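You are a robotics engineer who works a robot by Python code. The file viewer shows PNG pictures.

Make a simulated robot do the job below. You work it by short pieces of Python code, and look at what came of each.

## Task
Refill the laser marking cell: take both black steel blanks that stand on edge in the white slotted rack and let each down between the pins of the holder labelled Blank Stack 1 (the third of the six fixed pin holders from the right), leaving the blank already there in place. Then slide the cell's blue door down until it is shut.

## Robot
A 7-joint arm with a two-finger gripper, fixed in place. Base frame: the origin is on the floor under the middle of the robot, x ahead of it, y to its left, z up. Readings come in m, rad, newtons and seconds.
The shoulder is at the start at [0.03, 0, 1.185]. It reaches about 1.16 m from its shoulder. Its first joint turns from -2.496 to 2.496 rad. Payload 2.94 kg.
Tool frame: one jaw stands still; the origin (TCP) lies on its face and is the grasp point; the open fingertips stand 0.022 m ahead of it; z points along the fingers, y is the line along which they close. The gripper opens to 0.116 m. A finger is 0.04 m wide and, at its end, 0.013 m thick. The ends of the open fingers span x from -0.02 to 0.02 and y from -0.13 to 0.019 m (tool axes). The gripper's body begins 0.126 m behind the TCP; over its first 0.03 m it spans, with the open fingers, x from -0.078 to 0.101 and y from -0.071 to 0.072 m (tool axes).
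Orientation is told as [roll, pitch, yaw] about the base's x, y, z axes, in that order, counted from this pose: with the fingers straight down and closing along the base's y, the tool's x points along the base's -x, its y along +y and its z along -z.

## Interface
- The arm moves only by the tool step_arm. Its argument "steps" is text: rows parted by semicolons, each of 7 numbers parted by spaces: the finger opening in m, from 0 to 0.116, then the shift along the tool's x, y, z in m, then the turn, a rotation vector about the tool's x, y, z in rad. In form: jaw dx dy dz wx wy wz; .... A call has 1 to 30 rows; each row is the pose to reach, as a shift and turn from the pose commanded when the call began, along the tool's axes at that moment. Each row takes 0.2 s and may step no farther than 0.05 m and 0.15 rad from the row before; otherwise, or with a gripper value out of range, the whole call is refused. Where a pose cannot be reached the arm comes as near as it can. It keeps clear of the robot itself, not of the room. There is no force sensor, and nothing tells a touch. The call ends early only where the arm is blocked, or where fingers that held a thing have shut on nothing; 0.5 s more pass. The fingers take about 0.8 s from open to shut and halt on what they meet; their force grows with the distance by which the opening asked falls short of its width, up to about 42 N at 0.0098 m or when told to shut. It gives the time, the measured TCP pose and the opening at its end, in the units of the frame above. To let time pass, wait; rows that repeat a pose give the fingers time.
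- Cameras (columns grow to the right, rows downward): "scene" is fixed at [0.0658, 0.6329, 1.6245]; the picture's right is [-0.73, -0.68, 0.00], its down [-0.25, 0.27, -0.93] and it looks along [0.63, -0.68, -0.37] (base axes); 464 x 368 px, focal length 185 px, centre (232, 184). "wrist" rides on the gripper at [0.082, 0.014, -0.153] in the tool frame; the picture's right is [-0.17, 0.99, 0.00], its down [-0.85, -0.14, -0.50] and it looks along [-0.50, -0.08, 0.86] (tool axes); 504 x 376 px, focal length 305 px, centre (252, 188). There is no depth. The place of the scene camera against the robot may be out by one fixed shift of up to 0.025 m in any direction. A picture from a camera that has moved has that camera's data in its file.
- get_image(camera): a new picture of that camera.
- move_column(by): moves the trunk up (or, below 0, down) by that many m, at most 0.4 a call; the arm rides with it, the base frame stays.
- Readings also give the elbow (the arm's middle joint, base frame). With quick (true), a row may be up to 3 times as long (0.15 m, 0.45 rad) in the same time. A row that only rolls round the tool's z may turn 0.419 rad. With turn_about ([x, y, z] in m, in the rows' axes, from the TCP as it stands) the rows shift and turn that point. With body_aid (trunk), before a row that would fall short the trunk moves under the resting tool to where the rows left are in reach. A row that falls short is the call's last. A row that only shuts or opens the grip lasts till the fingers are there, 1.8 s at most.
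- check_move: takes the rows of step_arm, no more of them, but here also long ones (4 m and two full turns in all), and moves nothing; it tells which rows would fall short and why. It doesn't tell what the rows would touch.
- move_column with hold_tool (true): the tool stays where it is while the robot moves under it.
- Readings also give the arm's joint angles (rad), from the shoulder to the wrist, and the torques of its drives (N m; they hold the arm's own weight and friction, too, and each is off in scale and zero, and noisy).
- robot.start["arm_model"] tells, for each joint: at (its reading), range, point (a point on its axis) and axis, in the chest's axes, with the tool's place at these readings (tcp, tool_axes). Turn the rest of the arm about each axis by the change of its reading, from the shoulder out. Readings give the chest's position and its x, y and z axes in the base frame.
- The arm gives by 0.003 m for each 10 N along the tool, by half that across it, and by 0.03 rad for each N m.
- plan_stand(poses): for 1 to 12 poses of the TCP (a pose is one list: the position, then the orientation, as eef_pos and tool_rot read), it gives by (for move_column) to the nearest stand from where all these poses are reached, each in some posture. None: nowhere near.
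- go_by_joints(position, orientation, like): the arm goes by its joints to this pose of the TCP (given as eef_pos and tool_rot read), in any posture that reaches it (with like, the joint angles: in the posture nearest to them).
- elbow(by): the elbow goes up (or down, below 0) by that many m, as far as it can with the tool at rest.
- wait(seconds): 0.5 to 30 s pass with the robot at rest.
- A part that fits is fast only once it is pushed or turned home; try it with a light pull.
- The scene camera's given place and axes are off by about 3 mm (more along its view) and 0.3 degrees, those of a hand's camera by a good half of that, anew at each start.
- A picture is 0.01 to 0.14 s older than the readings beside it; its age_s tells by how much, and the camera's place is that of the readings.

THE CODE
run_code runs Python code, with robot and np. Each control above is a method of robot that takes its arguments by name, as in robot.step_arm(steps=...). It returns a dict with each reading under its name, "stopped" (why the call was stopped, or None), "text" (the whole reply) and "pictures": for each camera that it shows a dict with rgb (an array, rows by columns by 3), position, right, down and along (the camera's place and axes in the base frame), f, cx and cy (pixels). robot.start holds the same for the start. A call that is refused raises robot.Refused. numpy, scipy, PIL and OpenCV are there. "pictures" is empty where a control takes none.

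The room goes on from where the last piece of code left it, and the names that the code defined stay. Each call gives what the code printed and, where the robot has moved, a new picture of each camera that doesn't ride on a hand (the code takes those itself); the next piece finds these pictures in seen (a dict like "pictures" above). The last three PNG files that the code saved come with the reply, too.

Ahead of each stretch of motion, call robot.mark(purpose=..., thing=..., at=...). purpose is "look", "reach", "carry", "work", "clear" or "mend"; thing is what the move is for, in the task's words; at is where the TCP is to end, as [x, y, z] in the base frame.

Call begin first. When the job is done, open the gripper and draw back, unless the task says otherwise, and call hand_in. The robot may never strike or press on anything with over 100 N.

Request:
begin()

```text
The code runs in /workdir/runs/start0.
time: 0.0
eef_pos: [0.3596, 0.1138, 1.4729]
tool_rot: [-0.001, 0.001, 0.0]
gripper_width: 0.1163
joint angles: [-0.047, -0.003, -0.141, 0.302, 0.3, 0.642, 0.152]
joint torques: [0.11, -6.34, 2.32, -4.31, -0.04, 0.0, -0.08]
elbow: [0.1327, 0.0788, 1.7654]
trunk travel left (down, up): [-0.364, 0.126]
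chest position: [0.0005, 0.0006, 1.2694]
chest axes: [[1.0, 0.0, -0.0009], [0.0, 1.0, -0.0004], [0.0009, 0.0004, 1.0]]
at 0 s; pictures: scene
```

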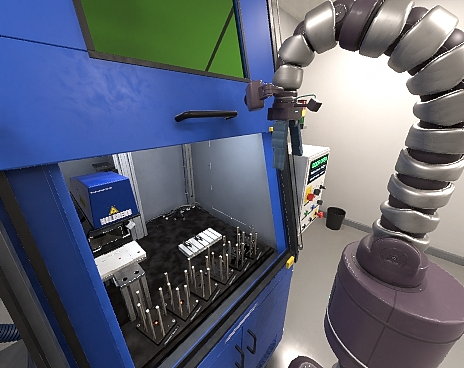

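```python
from PIL import Image
import json
print({k:v for k,v in robot.start.items() if k!='pictures'})
s=robot.get_image(camera='scene'); w=robot.get_image(camera='wrist')
print(s['text']); print(w['text'])
S=s['pictures']['scene']; W=w['pictures']['wrist']
for P in (S,W): print({k:v for k,v in P.items() if k!='rgb'})
def save(P,name,box=None,sc=2):
    im=Image.fromarray(P['rgb'])
    if box: im=im.crop(box)
    im.resize((int(im.width*sc),int(im.height*sc)),Image.LANCZOS).save(name)
save(S,'s.png',sc=3); save(W,'w.png',sc=2); save(S,'s2.png',(110,200,290,360),7)
```

```text
{'stopped': None, 'text': 'time: 0.0\neef_pos: [0.3596, 0.1138, 1.4729]\ntool_rot: [-0.001, 0.001, 0.0]\ngripper_width: 0.1163\njoint angles: [-0.047, -0.003, -0.141, 0.302, 0.3, 0.642, 0.152]\njoint torques: [0.11, -6.34, 2.32, -4.31, -0.04, 0.0, -0.08]\nelbow: [0.1327, 0.0788, 1.7654]\ntrunk travel left (down, up): [-0.364, 0.126]\nchest position: [0.0005, 0.0006, 1.2694]\nchest axes: [[1.0, 0.0, -0.0009], [0.0, 1.0, -0.0004], [0.0009, 0.0004, 1.0]]', 'time': 0.0, 'eef_pos': [0.3596, 0.1138, 1.4729], 'tool_rot': [-0.001, 0.001, 0.0], 'gripper_width': 0.1163, 'joint angles': [-0.047, -0.003, -0.141, 0.302, 0.3, 0.642, 0.152], 'joint torques': [0.11, -6.34, 2.32, -4.31, -0.04, 0.0, -0.08], 'elbow': [0.1327, 0.0788, 1.7654], 'trunk travel left (down, up)': [-0.364, 0.126], 'chest position': [0.0005, 0.0006, 1.2694], 'chest axes': [[1.0, 0.0, -0.0009], [0.0, 1.0, -0.0004], [0.0009, 0.0004, 1.0]], 'arm_model': {'at': [-0.04747, -0.00384, -0.1405, 0.30247, 0.30055, 0.64298, 0.15219], 'range': [[-2.46091, 2.46091], [-0.41888, 0.64577], [-0.62832, 0.62832], [-0.29671, 0.64577], [-2.86234, 2.86234], [-0.68068, 0.68068], [-3.00197, 3.00197]], 'point': [[0.0289, -0.0005, -0.084], [0.0279, -0.0006, 0.1374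], [0.0258, 0.0088, 0.2731], [0.1326, 0.078, 0.4967], [0.1957, 0.0877, 0.5206], [0.3572, 0.1125, 0.4683], [0.3572, 0.1125, 0.4083]], 'axis': [[0.0009, 0.0004, -1.0], [-0.1423, 2.9966, 0.0011], [1.9976, 0.0949, 0.0252], [-0.1684, 3.8397, -1.1082], [0.9256, 0.1419, 0.3509], [-0.4548, 2.9653, 0.0007], [0.0005, 0.0003, -1.0]], 'slides': [False, False, False, False, False, False, False], 'tcp': [0.3573, 0.1126, 0.2053], 'tool_axes': [[-1.0, 0.0, -0.0005], [0.0, 1.0, 0.0003], [0.0005, 0.0003, -1.0]]}}
taken
taken
{'position': array([0.0658, 0.6329, 1.6245]), 'right': array([-0.7326, -0.6807,  0.    ]), 'down': array([-0.2504,  0.2695, -0.9299]), 'along': array([ 0.633 , -0.6812, -0.3679]), 'f': 185.2, 'cx': 232.0, 'cy': 184.0, 'age_s': 0.059}
{'position': array([0.2783, 0.1268, 1.6251]), 'right': array([ 1.649e-01,  9.863e-01, -9.000e-04]), 'down': array([ 0.8532, -0.1422,  0.5018]), 'along': array([ 0.4948, -0.0834, -0.865 ]), 'f': 304.8, 'cx': 252.0, 'cy': 188.0, 'age_s': 0.023}
at 0 s; pictures: s.png, w.png, s2.png
```

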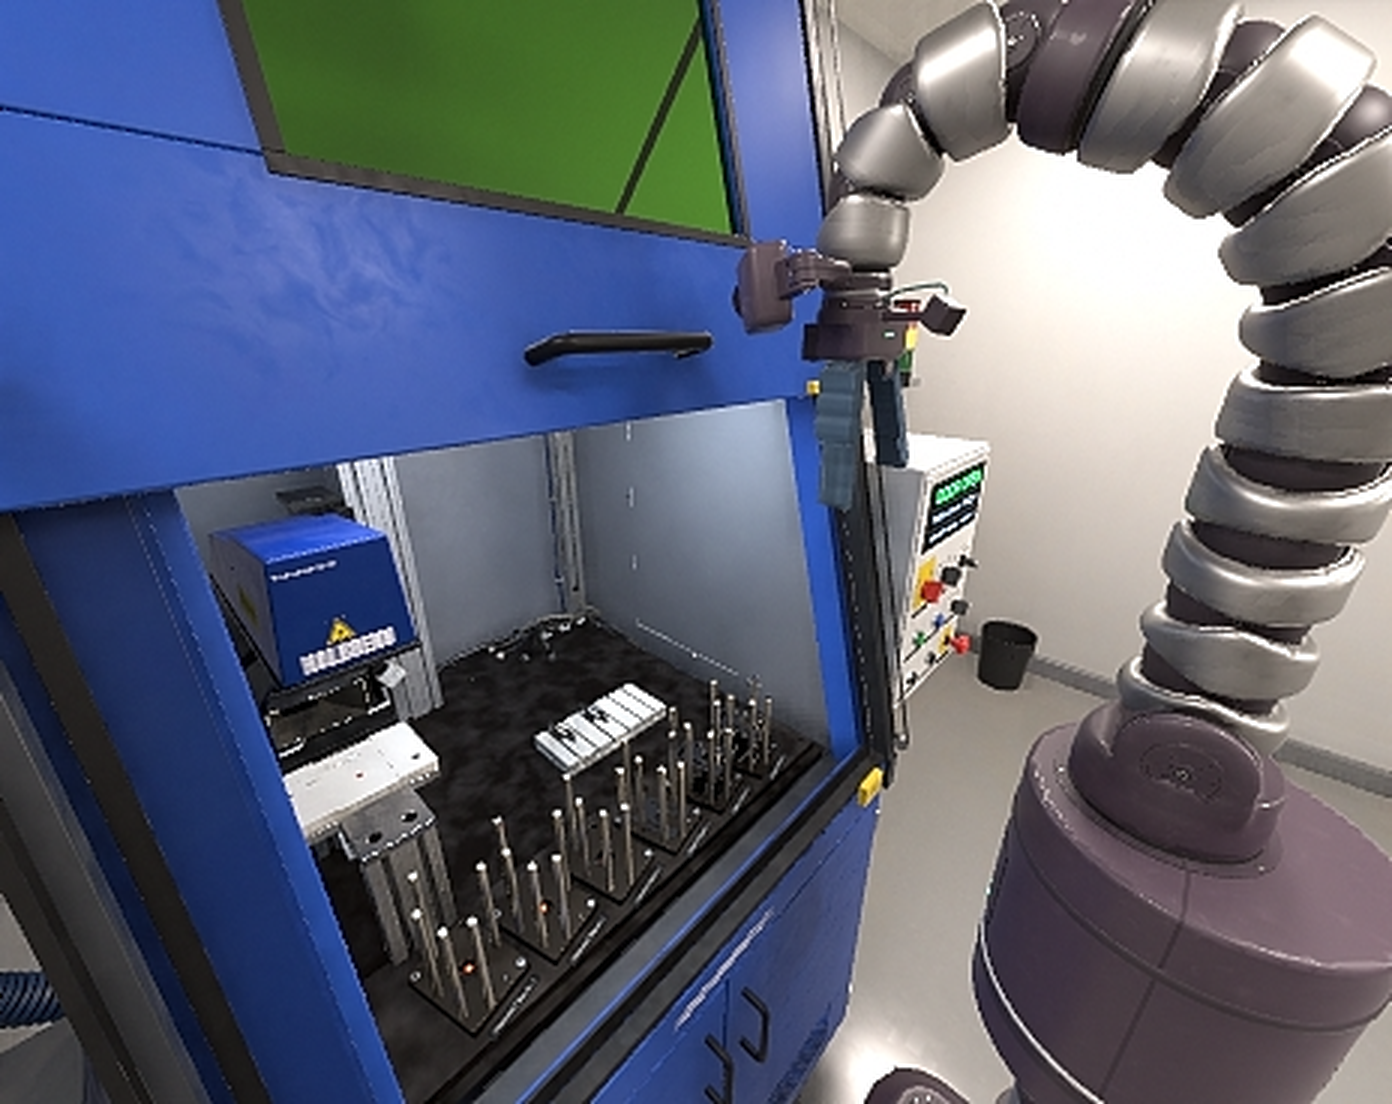

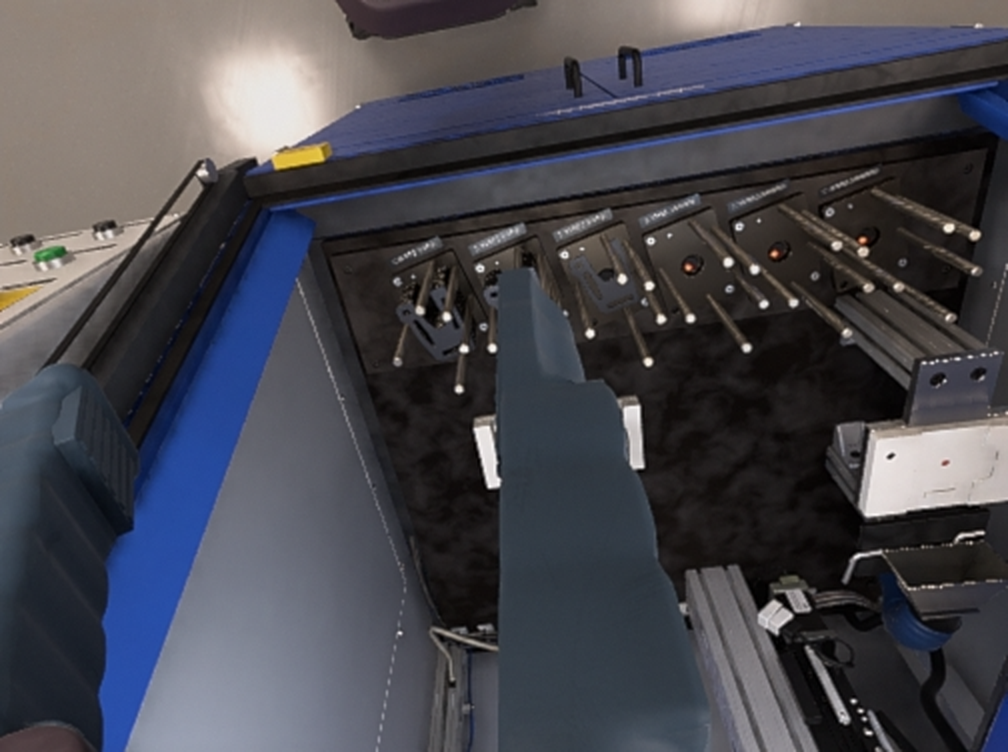

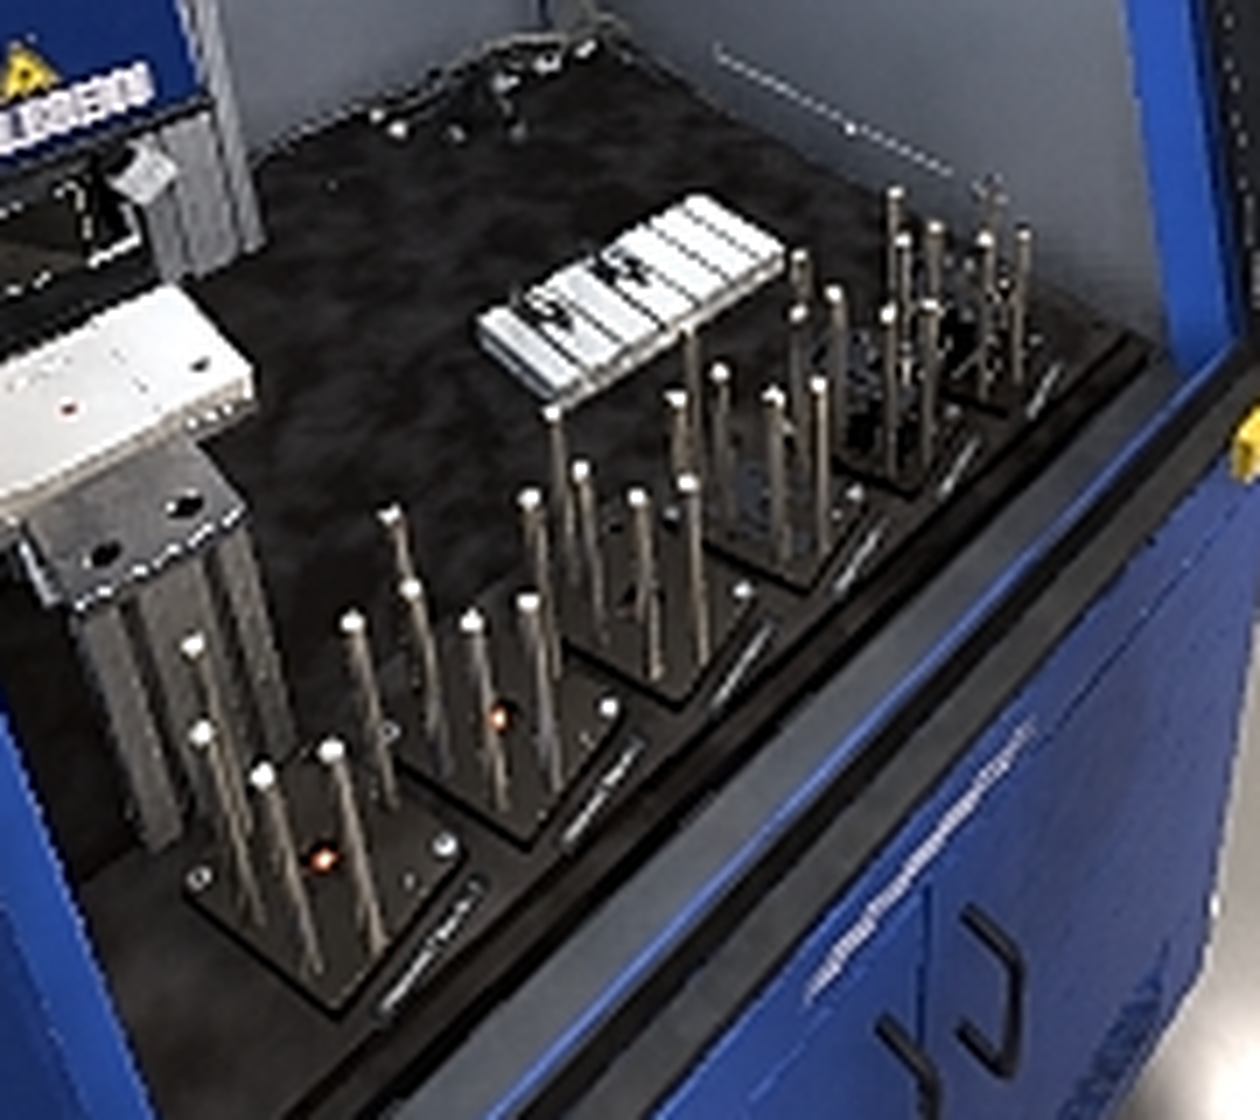

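```python
def avg(cam,n=6):
    ps=[robot.get_image(camera=cam)['pictures'][cam] for _ in range(n)]
    P=dict(ps[-1]); P['rgb']=np.mean([p['rgb'].astype(float) for p in ps],0).round().astype(np.uint8)
    print('noise',np.std(ps[0]['rgb'].astype(float)-ps[1]['rgb']))
    return P
S0=avg('scene'); W0=avg('wrist')
from PIL import ImageDraw
def crop(P,name,box,sc=6,gamma=1.0,pts=None,grid=10,res=Image.BICUBIC):
    a=(255*(P['rgb']/255.)**gamma).astype(np.uint8)
    im=Image.fromarray(a).crop(box); im=im.resize((int(im.width*sc),int(im.height*sc)),res)
    d=ImageDraw.Draw(im)
    if grid:
        for x in range((box[0]//grid+1)*grid,box[2],grid):
            X=(x-box[0])*sc; d.line([(X,0),(X,8)],fill=(255,255,0)); d.text((X+2,8),str(x),fill=(255,255,0))
        for y in range((box[1]//grid+1)*grid,box[3],grid):
            Y=(y-box[1])*sc; d.line([(0,Y),(8,Y)],fill=(255,255,0)); d.text((10,Y-4),str(y),fill=(255,255,0))
    if pts is not None:
        for p in pts:
            X=(p[0]-box[0])*sc;Y=(p[1]-box[1])*sc
            d.line([(X-5,Y),(X+5,Y)],fill=(255,0,0));d.line([(X,Y-5),(X,Y+5)],fill=(255,0,0))
    im.save(name)
crop(W0,'a.png',(180,80,400,210),6,0.7)
crop(S0,'b.png',(170,215,270,295),12,0.7)
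print(robot.wait.__doc__, [x for x in dir(robot) if not x.startswith('_')])
```

```text
noise 1.1458364098179301
noise 1.6485134695951815
None ['Refused', 'start']
at 0 s; pictures: a.png, b.png
```

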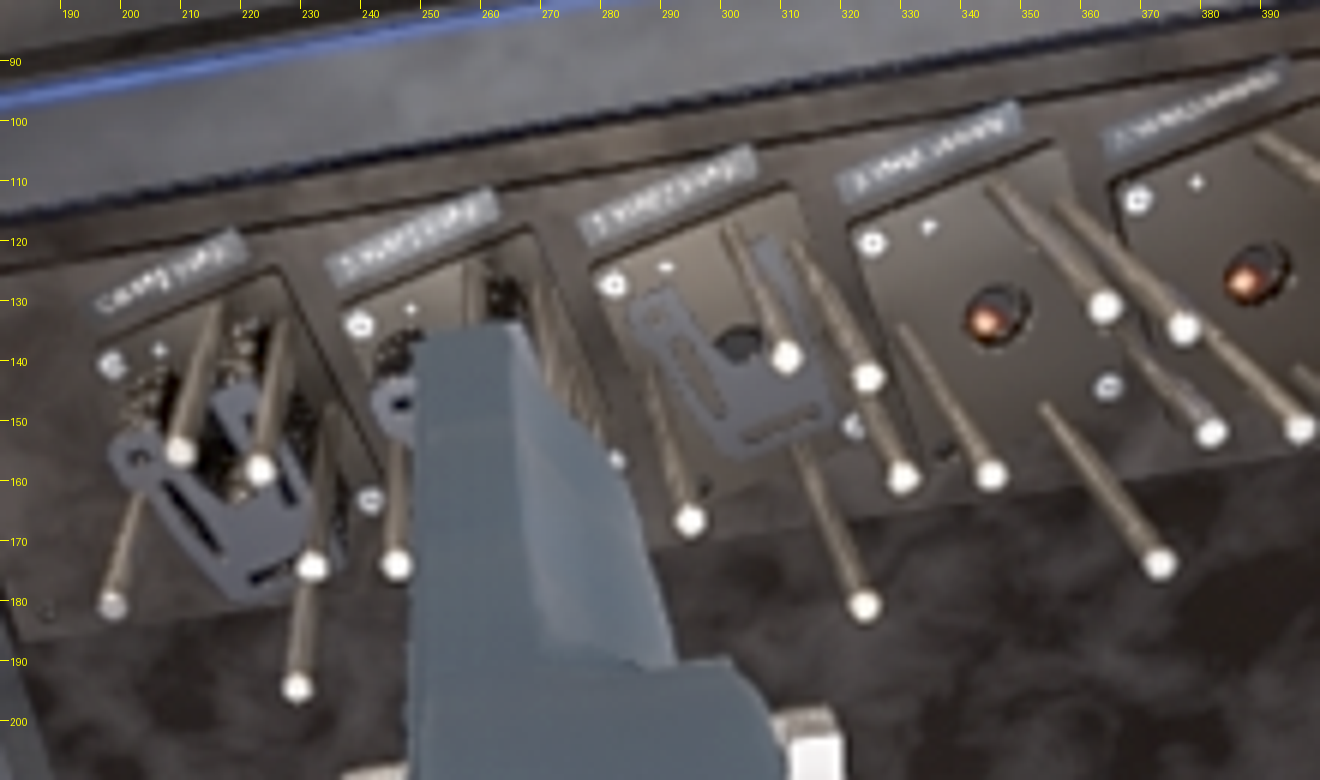

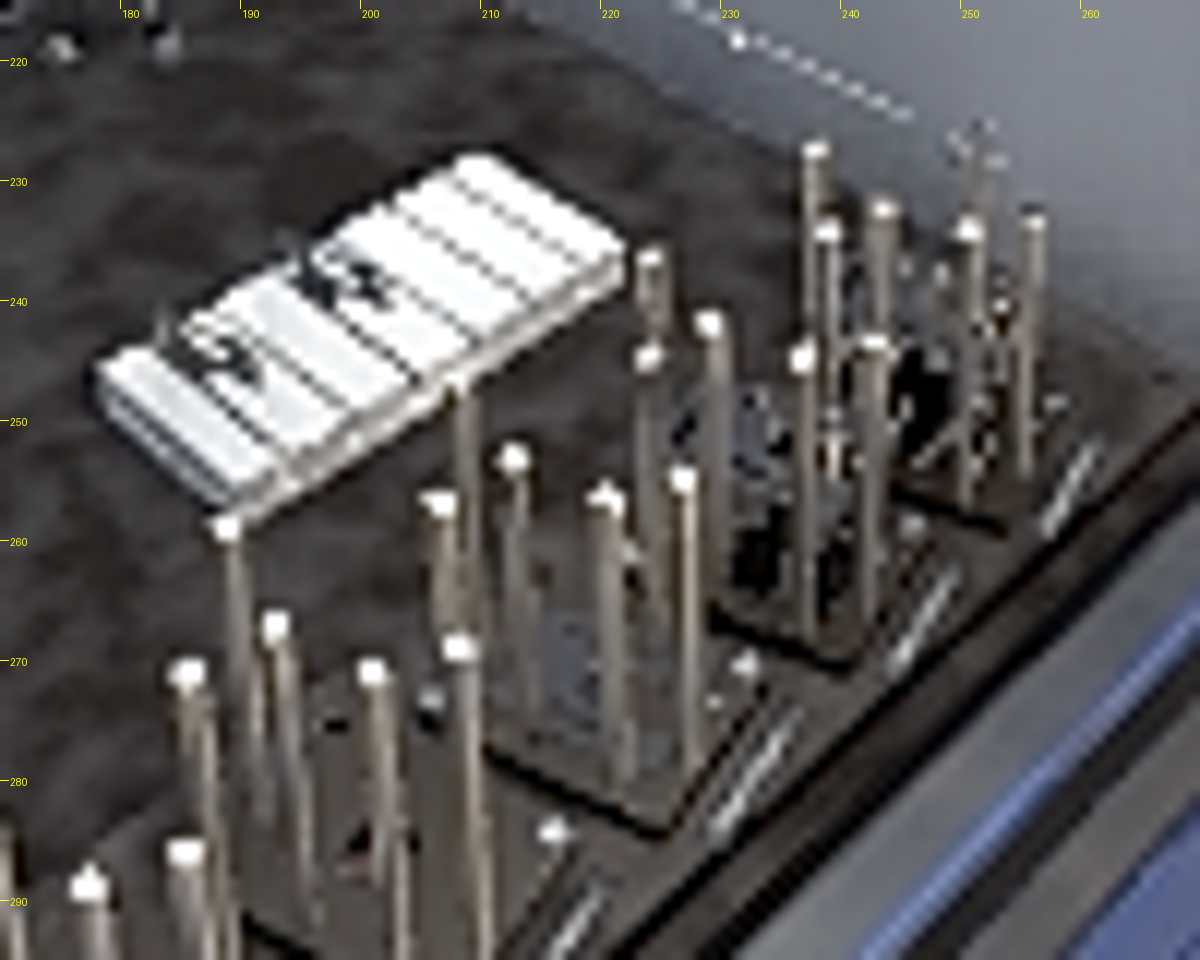

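```python
np.set_printoptions(precision=4,suppress=True,linewidth=150)
def ray(P,uv):
    d=P['along']+P['right']*(uv[0]-P['cx'])/P['f']+P['down']*(uv[1]-P['cy'])/P['f']
    return np.array(P['position']),d/np.linalg.norm(d)
def proj(P,X):
    X=np.asarray(X,float)-P['position']
    z=X@P['along']
    return np.stack([P['cx']+P['f']*(X@P['right'])/z,P['cy']+P['f']*(X@P['down'])/z],-1)
def tri(obs):
    A=np.zeros((3,3));b=np.zeros(3)
    for P,uv in obs:
        o,d=ray(P,uv);M=np.eye(3)-np.outer(d,d);A+=M;b+=M@o
    X=np.linalg.solve(A,b)
    return X,[np.round(proj(P,X)-uv,1) for P,uv in obs]
def onz(P,uv,z):
    o,d=ray(P,uv);return o+d*(z-o[2])/d[2]
def onplane(P,uv,p0,n):
    o,d=ray(P,uv);return o+d*((np.array(p0)-o)@n)/(d@n)
pw=dict(A=(311.2,139.3),B=(324.7,142.7),C=(330.6,159.5),D=(324,181),E=(295,166.7),screw=(282.2,127.3),A4=(364,131),B4=(377.3,134.6),C4=(382,152),D4=(373.3,173.8),A1=(210,155.3),B1=(223.3,158.2))
ps=dict(A=(227,255),B=(220.5,256.3),C=(212.8,253),D=(208,247),E=(224.1,244.7),screw=(232.2,270.4),A4=(208.2,269),B4=(201,271),C4=(193,267),D4=(189,259),A1=(256.2,233.5),B1=(250.8,234.2))
for k in pw: print(k,*tri([(W0,pw[k]),(S0,ps[k])]))
print('yellow',tri([(W0,(151,77)),(S0,(290,262))]))
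print('reddot',tri([(W0,(473,231.5)),(S0,(119.9,258.4))]))
print('rack',tri([(W0,(319,202)),(S0,(189,256))]),tri([(W0,(323,234)),(S0,(178,246))]),tri([(W0,(237,214)),(S0,(222,235))]),tri([(W0,(243,244)),(S0,(209.5,227.5))]))
crop(S0,'a.png',(150,60,330,180),7,0.8)
crop(S0,'b.png',(0,120,320,368),4,0.7,grid=20)
```

```text
A [0.5026 0.2017 1.066 ] [array([-1.5, -3. ]), array([-1.3, -0.9])]
B [0.514  0.227  1.0685] [array([-1.3, -2.5]), array([-1.1, -0.8])]
C [0.5509 0.2366 1.0698] [array([-1.3, -2.5]), array([-1.1, -0.8])]
D [0.6002 0.222  1.0643] [array([-1.4, -2.7]), array([-1.1, -0.9])]
E [0.5559 0.1653 1.067 ] [array([-1.4, -2.7]), array([-1.2, -0.8])]
screw [0.5162 0.155  0.9346] [array([-1.2, -2.4]), array([-1.2, -0.7])]
A4 [0.5035 0.3025 1.0652] [array([-1.4, -2.7]), array([-1.2, -0.9])]
B4 [0.5149 0.3275 1.0662] [array([-1.3, -2.5]), array([-1.2, -0.9])]
C4 [0.552  0.3372 1.0678] [array([-1.4, -2.6]), array([-1.2, -1. ])]
D4 [0.5994 0.3224 1.0663] [array([-1.3, -2.5]), array([-1.1, -0.9])]
A1 [0.5015 0.0003 1.0658] [array([-2.1, -3.7]), array([-1.6, -0.8])]
B1 [0.5126 0.0262 1.0692] [array([-1.6, -2.8]), array([-1.2, -0.6])]
yellow (array([ 0.3644, -0.1309,  0.8792]), [array([-1.8, -2.5]), array([-1.3, -0.3])])
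reddot (array([0.7518, 0.5212, 1.1084]), [array([-1.2, -1.8]), array([-0.7, -0.9])])
rack (array([0.7487, 0.2309, 0.9238]), [array([-0.6, -1.3]), array([-0.6, -0.5])]) (array([0.8494, 0.2337, 0.9347]), [array([-0.9, -2. ]), array([-0.8, -0.8])]) (array([0.738 , 0.005 , 0.9384]), [array([-1. , -2.2]), array([-0.9, -0.7])]) (array([0.8516, 0.0021, 0.9344]), [array([-0.5, -1.2]), array([-0.4, -0.4])])
at 0 s; pictures: a.png, b.png
```

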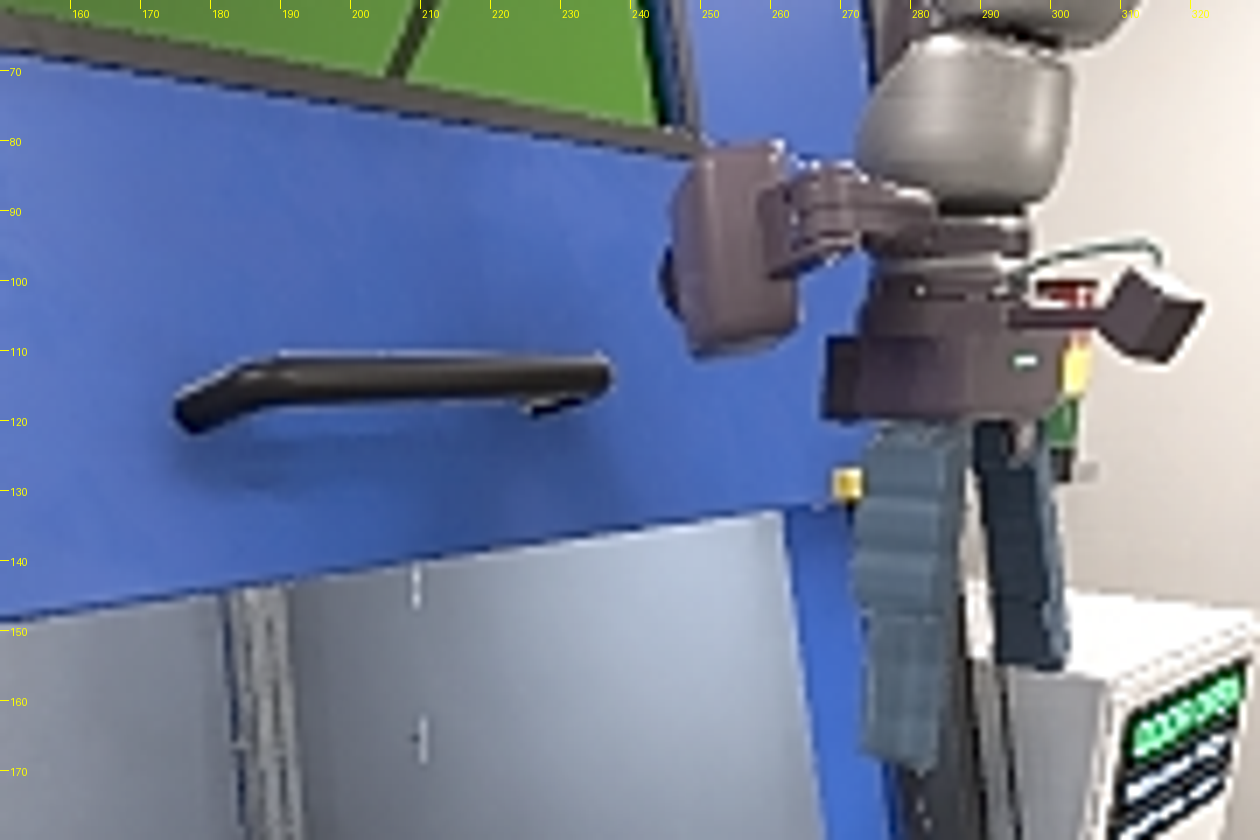

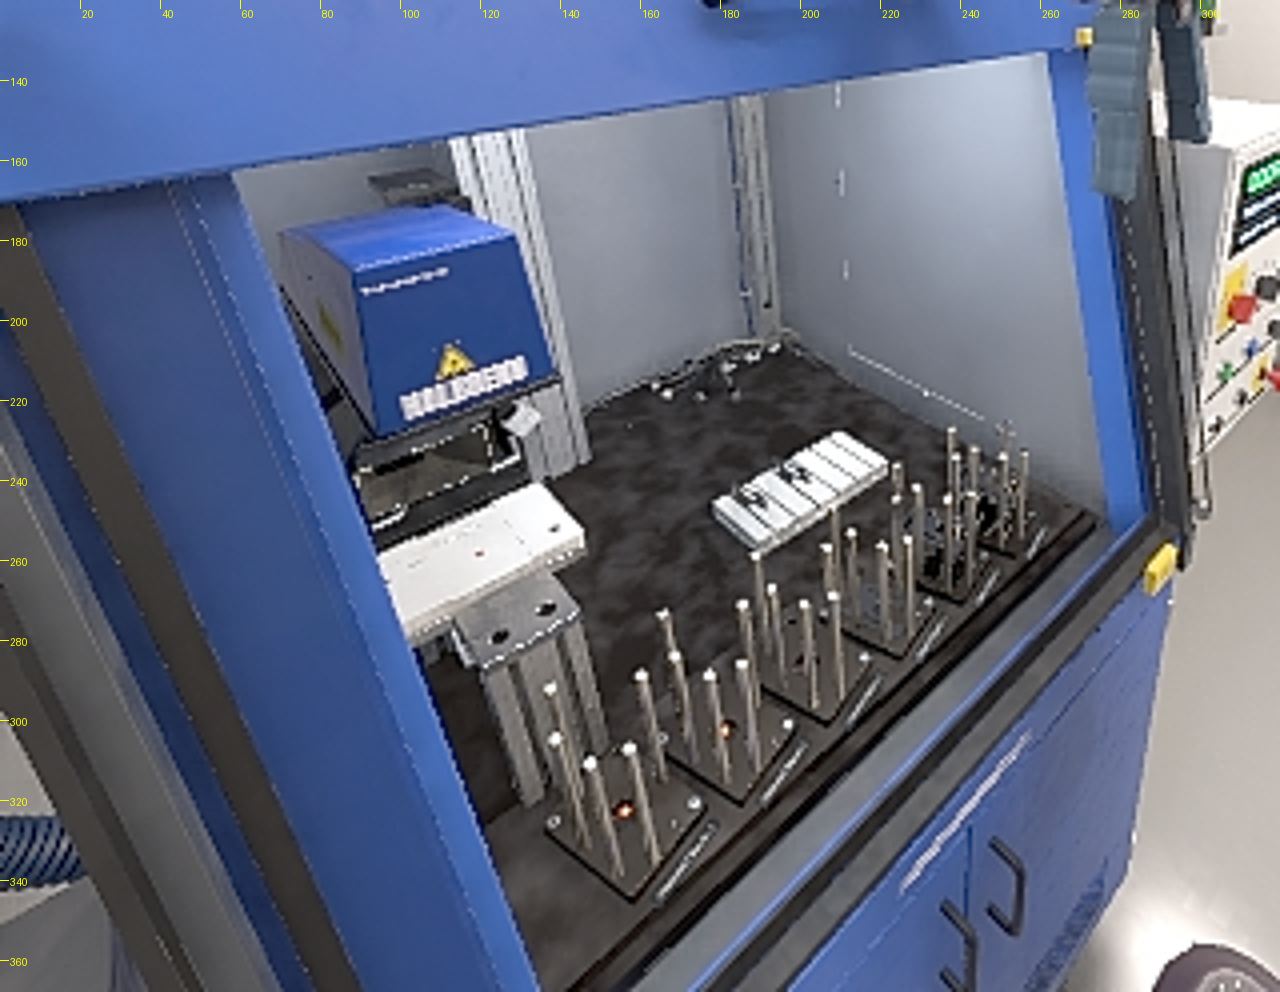

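```python
from scipy.optimize import least_squares
from scipy.spatial.transform import Rotation as Rot
print(proj(S0,[0.3596,0.120,1.4509]),proj(S0,[0.3596,0.1138-0.123,1.4509]),proj(S0,W0['position']))
def shifted(P,d):
    Q=dict(P);Q['position']=P['position']+d;return Q
def res(d):
    Q=shifted(S0,d);r=[]
    for k in pw:
        obs=[(W0,pw[k]),(Q,ps[k])];X,_=tri(obs)
        r+=list(proj(W0,X)-pw[k])+list(proj(Q,X)-ps[k])
    r+=list(proj(Q,[0.3596,0.121,1.4509])-(279,168.5))
    r+=list(proj(Q,[0.3596,0.1138-0.123,1.4509])-(297.5,155))
    return np.r_[r,d/0.02]
f=least_squares(res,np.zeros(3));dS=f.x;print(dS,f.fun[-7:])
S1=shifted(S0,dS)
for k in pw: print(k,*tri([(W0,pw[k]),(S1,ps[k])]))
print('yellow',tri([(W0,(151,77)),(S1,(290,262))]))
print('reddot',tri([(W0,(473,231.5)),(S1,(119.9,258.4))]))
print('rack',tri([(W0,(319,202)),(S1,(189,256))]),tri([(W0,(323,234)),(S1,(178,246))]),tri([(W0,(237,214)),(S1,(222,235))]),tri([(W0,(243,244)),(S1,(209.5,227.5))]))
def plane(P,a,b):
    o,d1=ray(P,a);_,d2=ray(P,b);n=np.cross(d1,d2);return o,n/np.linalg.norm(n)
o,n=plane(W0,(149,139),(65,375))
for uv in [(261.5,133.5),(277,252)]: print('jamb',onplane(S1,uv,o,n))
crop(W0,'a.png',(0,40,260,376),4,0.8,grid=20)
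```

```text
[273.3814 168.4345] [291.782  161.0447] [304.9998 110.4833]
[ 0.0185  0.0047 -0.0113] [ 0.4097 -2.6031  0.0078  3.6439  0.9247  0.2369 -0.5663]
A [0.5141 0.2058 1.0541] [array([ 0., -0.]), array([-0., -0.])]
B [0.5252 0.2316 1.0572] [array([0.2, 0.3]), array([0.1, 0.1])]
C [0.5626 0.2413 1.0582] [array([ 0., -0.]), array([-0., -0.])]
D [0.6132 0.2263 1.0518] [array([-0.2, -0.5]), array([-0.2, -0.2])]
E [0.5691 0.1684 1.0534] [array([-0. , -0.1]), array([-0.1, -0. ])]
screw [0.5276 0.1581 0.9222] [array([0.2, 0.3]), array([0.1, 0.1])]
A4 [0.5133 0.3082 1.0561] [array([0.1, 0.1]), array([0., 0.])]
B4 [0.5244 0.3334 1.0577] [array([0.1, 0.1]), array([0., 0.])]
C4 [0.5618 0.3432 1.0591] [array([-0.1, -0.3]), array([-0.1, -0.1])]
D4 [0.6101 0.3282 1.0567] [array([-0.2, -0.5]), array([-0.2, -0.2])]
A1 [ 0.516  -0.0015  1.0488] [array([-0.2, -0.4]), array([-0.2, -0.1])]
B1 [0.5271 0.0253 1.0527] [array([0.2, 0.3]), array([0.1, 0.1])]
yellow (array([ 0.3749, -0.132 ,  0.8657]), [array([0.9, 1.1]), array([0.6, 0.2])])
reddot (array([0.7595, 0.5271, 1.1029]), [array([-0.6, -1. ]), array([-0.4, -0.5])])
rack (array([0.7629, 0.2347, 0.9107]), [array([0.2, 0.2]), array([0.1, 0.1])]) (array([0.8657, 0.2372, 0.9207]), [array([-0.4, -0.8]), array([-0.3, -0.3])]) (array([0.7577, 0.0027, 0.9186]), [array([-0.1, -0.4]), array([-0.2, -0.1])]) (array([ 0.8745, -0.0007,  0.9137]), [array([0.1, 0.2]), array([0.1, 0.1])])
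jamb [ 0.6093 -0.1375  1.5105]
jamb [ 0.4665 -0.1495  0.8664]
at 0 s; pictures: a.png
```

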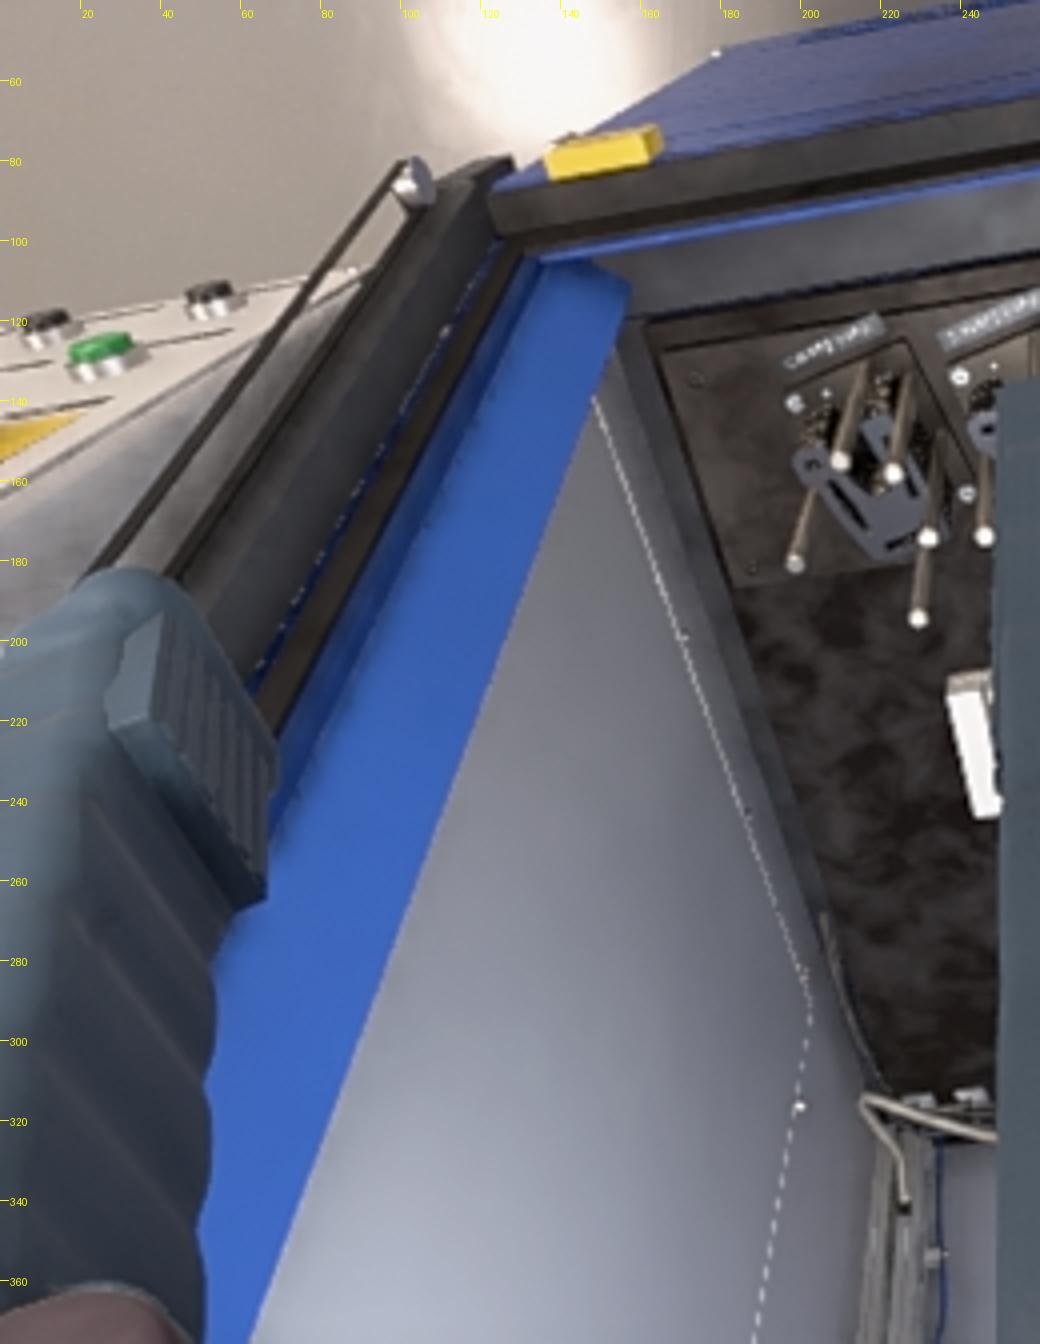

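```python
import cv2
def res(d):
    Q=shifted(S0,d);r=[]
    for k in pw:
        obs=[(W0,pw[k]),(Q,ps[k])];X,_=tri(obs)
        r+=list(proj(W0,X)-pw[k])+list(proj(Q,X)-ps[k])
    r+=list(proj(Q,[0.3596,0.121,1.4509])-(278.5,168.5))
    return np.r_[r,d/0.02]
f=least_squares(res,np.zeros(3));dS=f.x;print(dS,f.fun[-5:])
S1=shifted(S0,dS)
for k in pw: print(k,*tri([(W0,pw[k]),(S1,ps[k])]))
print('rack',tri([(W0,(319,202)),(S1,(189,256))]),tri([(W0,(323,234)),(S1,(178,246))]),tri([(W0,(237,214)),(S1,(222,235))]),tri([(W0,(243,244)),(S1,(209.5,227.5))]))
def rect(P,name,o,eu,ev,ur,vr,ppm=5000,gamma=0.7,pts=None,step=0.01,polys=None,gain=1.0):
    # plane point = o+u*eu+v*ev ; image columns u (ur[0]->ur[1]), rows v (vr[0]->vr[1])
    o,eu,ev=map(lambda a:np.array(a,float),(o,eu,ev))
    nu=int(abs(ur[1]-ur[0])*ppm);nv=int(abs(vr[1]-vr[0])*ppm)
    U,V=np.meshgrid(np.linspace(*ur,nu),np.linspace(*vr,nv))
    X=o+U[...,None]*eu+V[...,None]*ev
    uv=(proj(P,X)-0.5).astype(np.float32)
    a=cv2.remap(P['rgb'],uv[...,0],uv[...,1],cv2.INTER_CUBIC)
    a=np.clip(255*gain*(a/255.)**gamma,0,255).astype(np.uint8)
    im=Image.fromarray(a);d=ImageDraw.Draw(im)
    fu=lambda u:(u-ur[0])/(ur[1]-ur[0])*nu; fv=lambda v:(v-vr[0])/(vr[1]-vr[0])*nv
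    for u in np.arange(np.ceil(min(ur)/step),max(ur)/step)*step:
        d.line([(fu(u),0),(fu(u),8)],fill=(255,255,0));d.text((fu(u)+2,8),'%.3f'%u,fill=(255,255,0))
        for v in np.arange(np.ceil(min(vr)/step),max(vr)/step)*step: d.point((fu(u),fv(v)),fill=(255,255,0))
    for v in np.arange(np.ceil(min(vr)/step),max(vr)/step)*step:
        d.line([(0,fv(v)),(8,fv(v))],fill=(255,255,0));d.text((10,fv(v)-4),'%.3f'%v,fill=(255,255,0))
    if pts is not None:
        for p in pts:
            r=p[2]*ppm if len(p)>2 else 3
            d.ellipse([fu(p[0])-r,fv(p[1])-r,fu(p[0])+r,fv(p[1])+r],outline=(255,0,0))
    if polys is not None:
        for pl in polys: d.line([(fu(p[0]),fv(p[1])) for p in list(pl)+[pl[0]]],fill=(0,255,0))
    if name: im.save(name)
    return im
zt=1.058
pins0={k:onz(W0,pw[k],zt) for k in 'ABCDE'}
pp=[(p[1]+dy,p[0],0.004) for p in pins0.values() for dy in(-0.1,0,0.1)]
rect(W0,'a.png',(0,0,0.925),(0,1,0),(1,0,0),(0.33,0.08),(0.65,0.47),pts=pp)
rect(W0,'b.png',(0,0,1.0),(0,1,0),(1,0,0),(0.1,-0.1),(0.65,0.47))
rect(S1,'c.png',(0,0.2,0),(1,0,0),(0,0,1),(0.9,0.72),(1.02,0.88))
```

```text
[ 0.0143  0.0052 -0.0027] [-0.4534 -0.2673  0.7146  0.2581 -0.1343]
A [0.5113 0.2049 1.061 ] [array([ 0., -0.]), array([-0., -0.])]
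B [0.5225 0.2305 1.0637] [array([0.2, 0.4]), array([0.2, 0.1])]
C [0.5598 0.2401 1.0647] [array([0.1, 0.2]), array([0.1, 0.1])]
D [0.6099 0.2253 1.0586] [array([-0.1, -0.2]), array([-0.1, -0.1])]
E [0.5656 0.1679 1.0609] [array([ 0., -0.]), array([-0., -0.])]
screw [0.5247 0.1577 0.9295] [array([0.1, 0.2]), array([0.1, 0. ])]
A4 [0.5113 0.3066 1.0614] [array([0.1, 0.2]), array([0.1, 0.1])]
B4 [0.5227 0.3318 1.0626] [array([0.2, 0.3]), array([0.1, 0.1])]
C4 [0.56   0.3416 1.0641] [array([ 0., -0.]), array([-0., -0.])]
D4 [0.608  0.3267 1.062 ] [array([-0. , -0.1]), array([-0., -0.])]
A1 [0.5113 0.0006 1.0589] [array([-0.3, -0.7]), array([-0.3, -0.1])]
B1 [0.5224 0.027  1.0624] [array([0.1, 0.2]), array([0.1, 0. ])]
rack (array([0.7594, 0.2341, 0.9174]), [array([0.3, 0.5]), array([0.2, 0.2])]) (array([0.8617, 0.2367, 0.9275]), [array([-0.2, -0.4]), array([-0.2, -0.2])]) (array([0.7514, 0.0046, 0.9288]), [array([-0.1, -0.2]), array([-0.1, -0.1])]) (array([0.8672, 0.0013, 0.9238]), [array([0.3, 0.5]), array([0.2, 0.2])])
at 0 s; pictures: a.png, b.png, c.png
```

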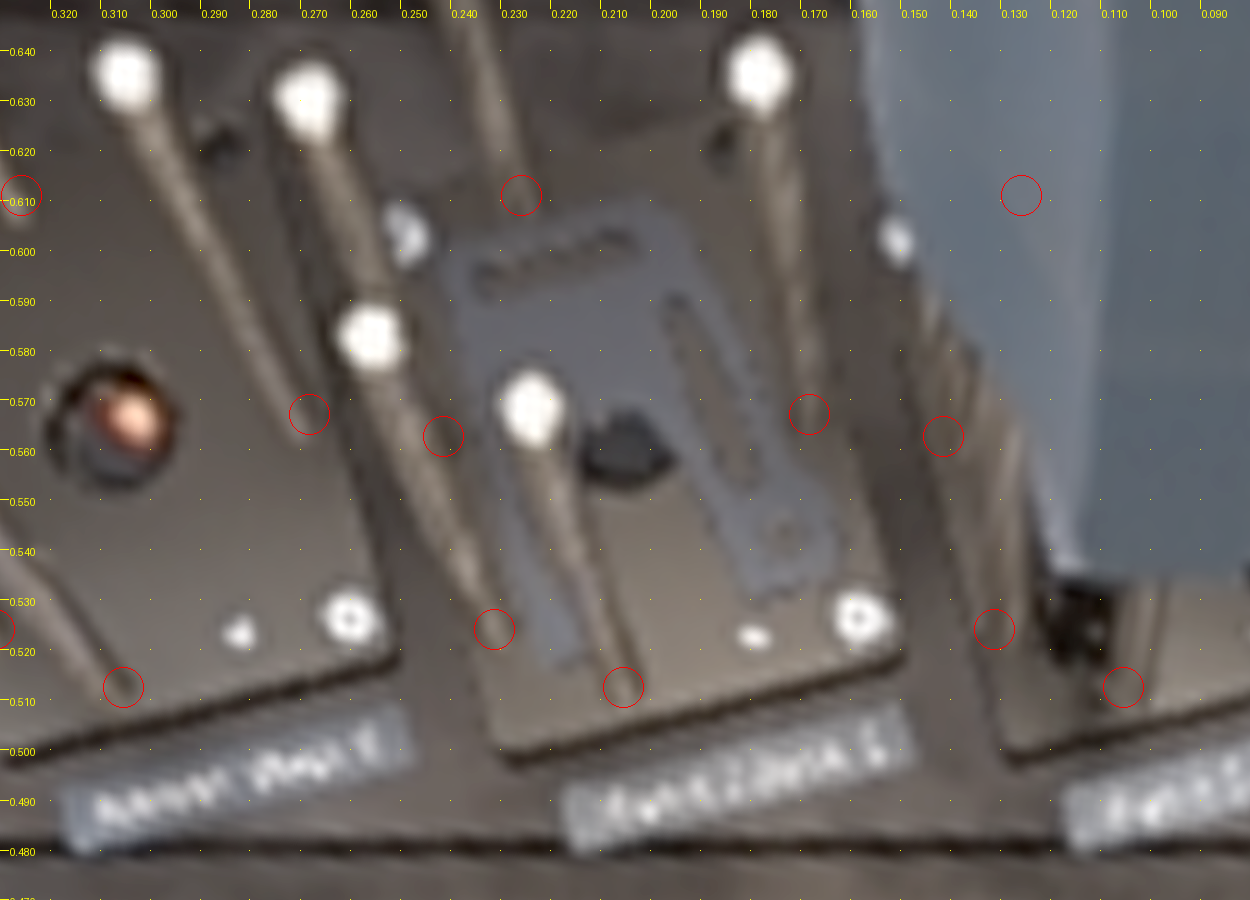

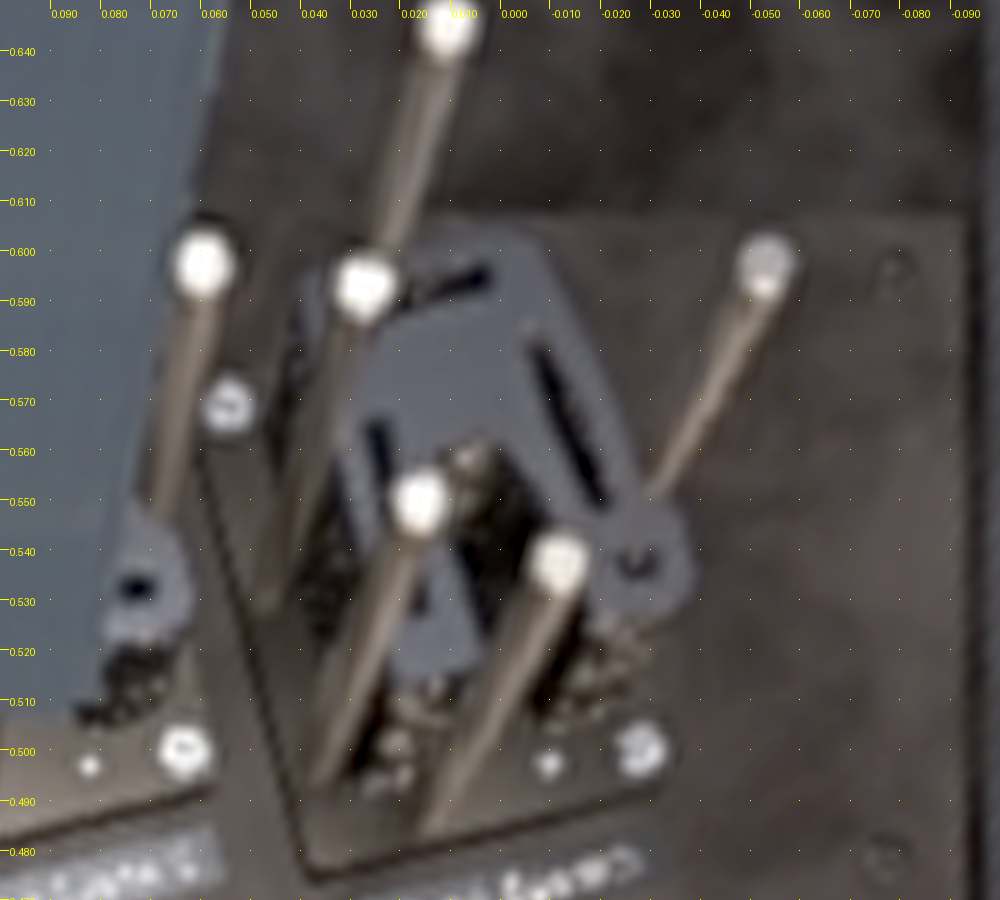

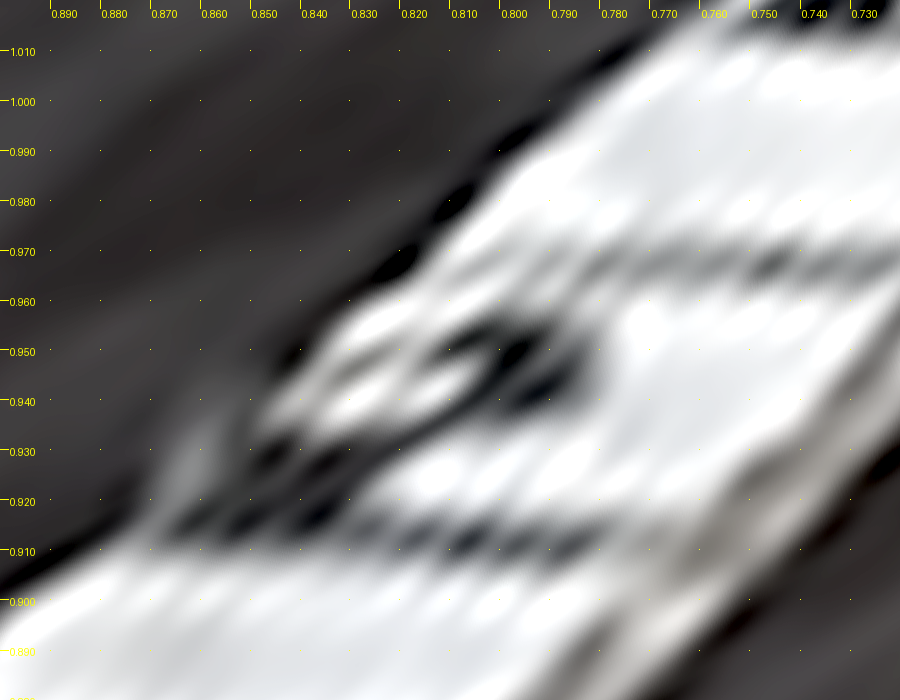

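```python
R0=np.diag([-1.,1,-1])
def RofE(e): return Rot.from_euler('xyz',e).as_matrix()@R0
def EofR(R): return Rot.from_matrix(R@R0.T).as_euler('xyz')
def ps_(poses):
    try:
        r=robot.plan_stand(poses=[[float(x) for x in p] for p in poses]); return r['text']
    except robot.Refused as e: return 'REF '+str(e)
rad=np.radians
for p in (-35,-25,-10,0,15,30):
    print('rack',p,ps_([[0.8,0.21,0.97,0,rad(p),0]]))
def Rhold(alpha,theta,yaw=14):
    return Rot.from_euler('z',rad(yaw)).as_matrix()@Rot.from_euler('x',rad(90-theta)).as_matrix()@Rot.from_euler('y',rad(alpha-90)).as_matrix()@R0
for a,t in ((90,78),(75,70),(65,60),(65,75),(0,0),(20,0),(65,0),(110,60)):
    print('hold',a,t,ps_([[0.55,0.2,0.99,*EofR(Rhold(a,t))]]))
r=robot.check_move(steps='0.116 -0.1 0.05 0.25 0 0 0; 0.116 -0.44 0.1 0.35 0 0 0; 0.116 -0.44 0.1 0.5 0 0 0');print(r)
```

```text
rack -35 by: 0.0
rack -25 by: 0.0
rack -10 by: None
rack 0 by: None
rack 15 by: None
rack 30 by: None
hold 90 78 by: 0.0
hold 75 70 by: 0.0
hold 65 60 by: 0.0
hold 65 75 by: 0.0
hold 0 0 by: 0.0
hold 20 0 by: 0.0
hold 65 0 by: 0.0
hold 110 60 by: 0.0
{'stopped': None, 'text': 'would fall short: row 2, 3 (row 2: joint 6 at its end (1 is at the shoulder); short by 0.082 m and 0.0 rad; no clear posture reaches the last pose from here; it does with the tool turned by [0.192, -0.192, 0.0] rad about the base axes; with body_aid the robot looks for a place from which the rows are in reach)', 'would fall short': 'row 2, 3 (row 2: joint 6 at its end (1 is at the shoulder); short by 0.082 m and 0.0 rad; no clear posture reaches the last pose from here; it does with the tool turned by [0.192, -0.192, 0.0] rad about the base axes; with body_aid the robot looks for a place from which the rows are in reach)', 'pictures': {}}
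at 0 s; pictures: scene
```

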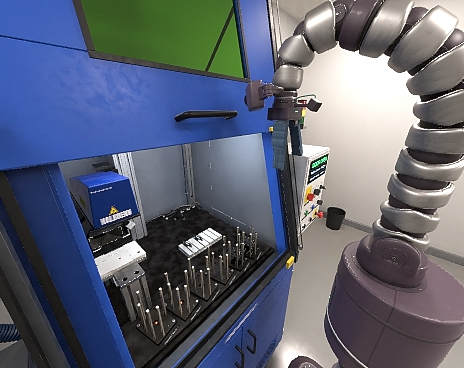

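```python
p_start=np.array(robot.start['eef_pos']);R_start=RofE(robot.start['tool_rot'])
def intool(P,p,R):
    Q=dict(P);Q['position']=R.T@(P['position']-p)
    for k in('right','down','along'):Q[k]=R.T@P[k]
    return Q
Wt=intool(W0,p_start,R_start);St=intool(S1,p_start,R_start)
print({k:v for k,v in Wt.items() if k!='rgb'})
rect(Wt,'a.png',(0.02,0,0),(0,1,0),(0,0,1),(-0.15,0.05),(-0.12,0.06),ppm=5000)
rect(St,'b.png',(0,0.01,0),(1,0,0),(0,0,1),(-0.22,0.14),(-0.33,0.04),ppm=3000,step=0.02)
crop(W0,'c.png',(200,110,400,376),4,0.7,grid=20)
```

```text
{'position': array([ 0.0815,  0.0128, -0.1521]), 'right': array([-0.1649,  0.9863, -0.0003]), 'down': array([-0.8527, -0.1427, -0.5025]), 'along': array([-0.4957, -0.0825,  0.8646]), 'f': 304.8, 'cx': 252.0, 'cy': 188.0, 'age_s': 0.023}
at 0 s; pictures: a.png, b.png, c.png
```

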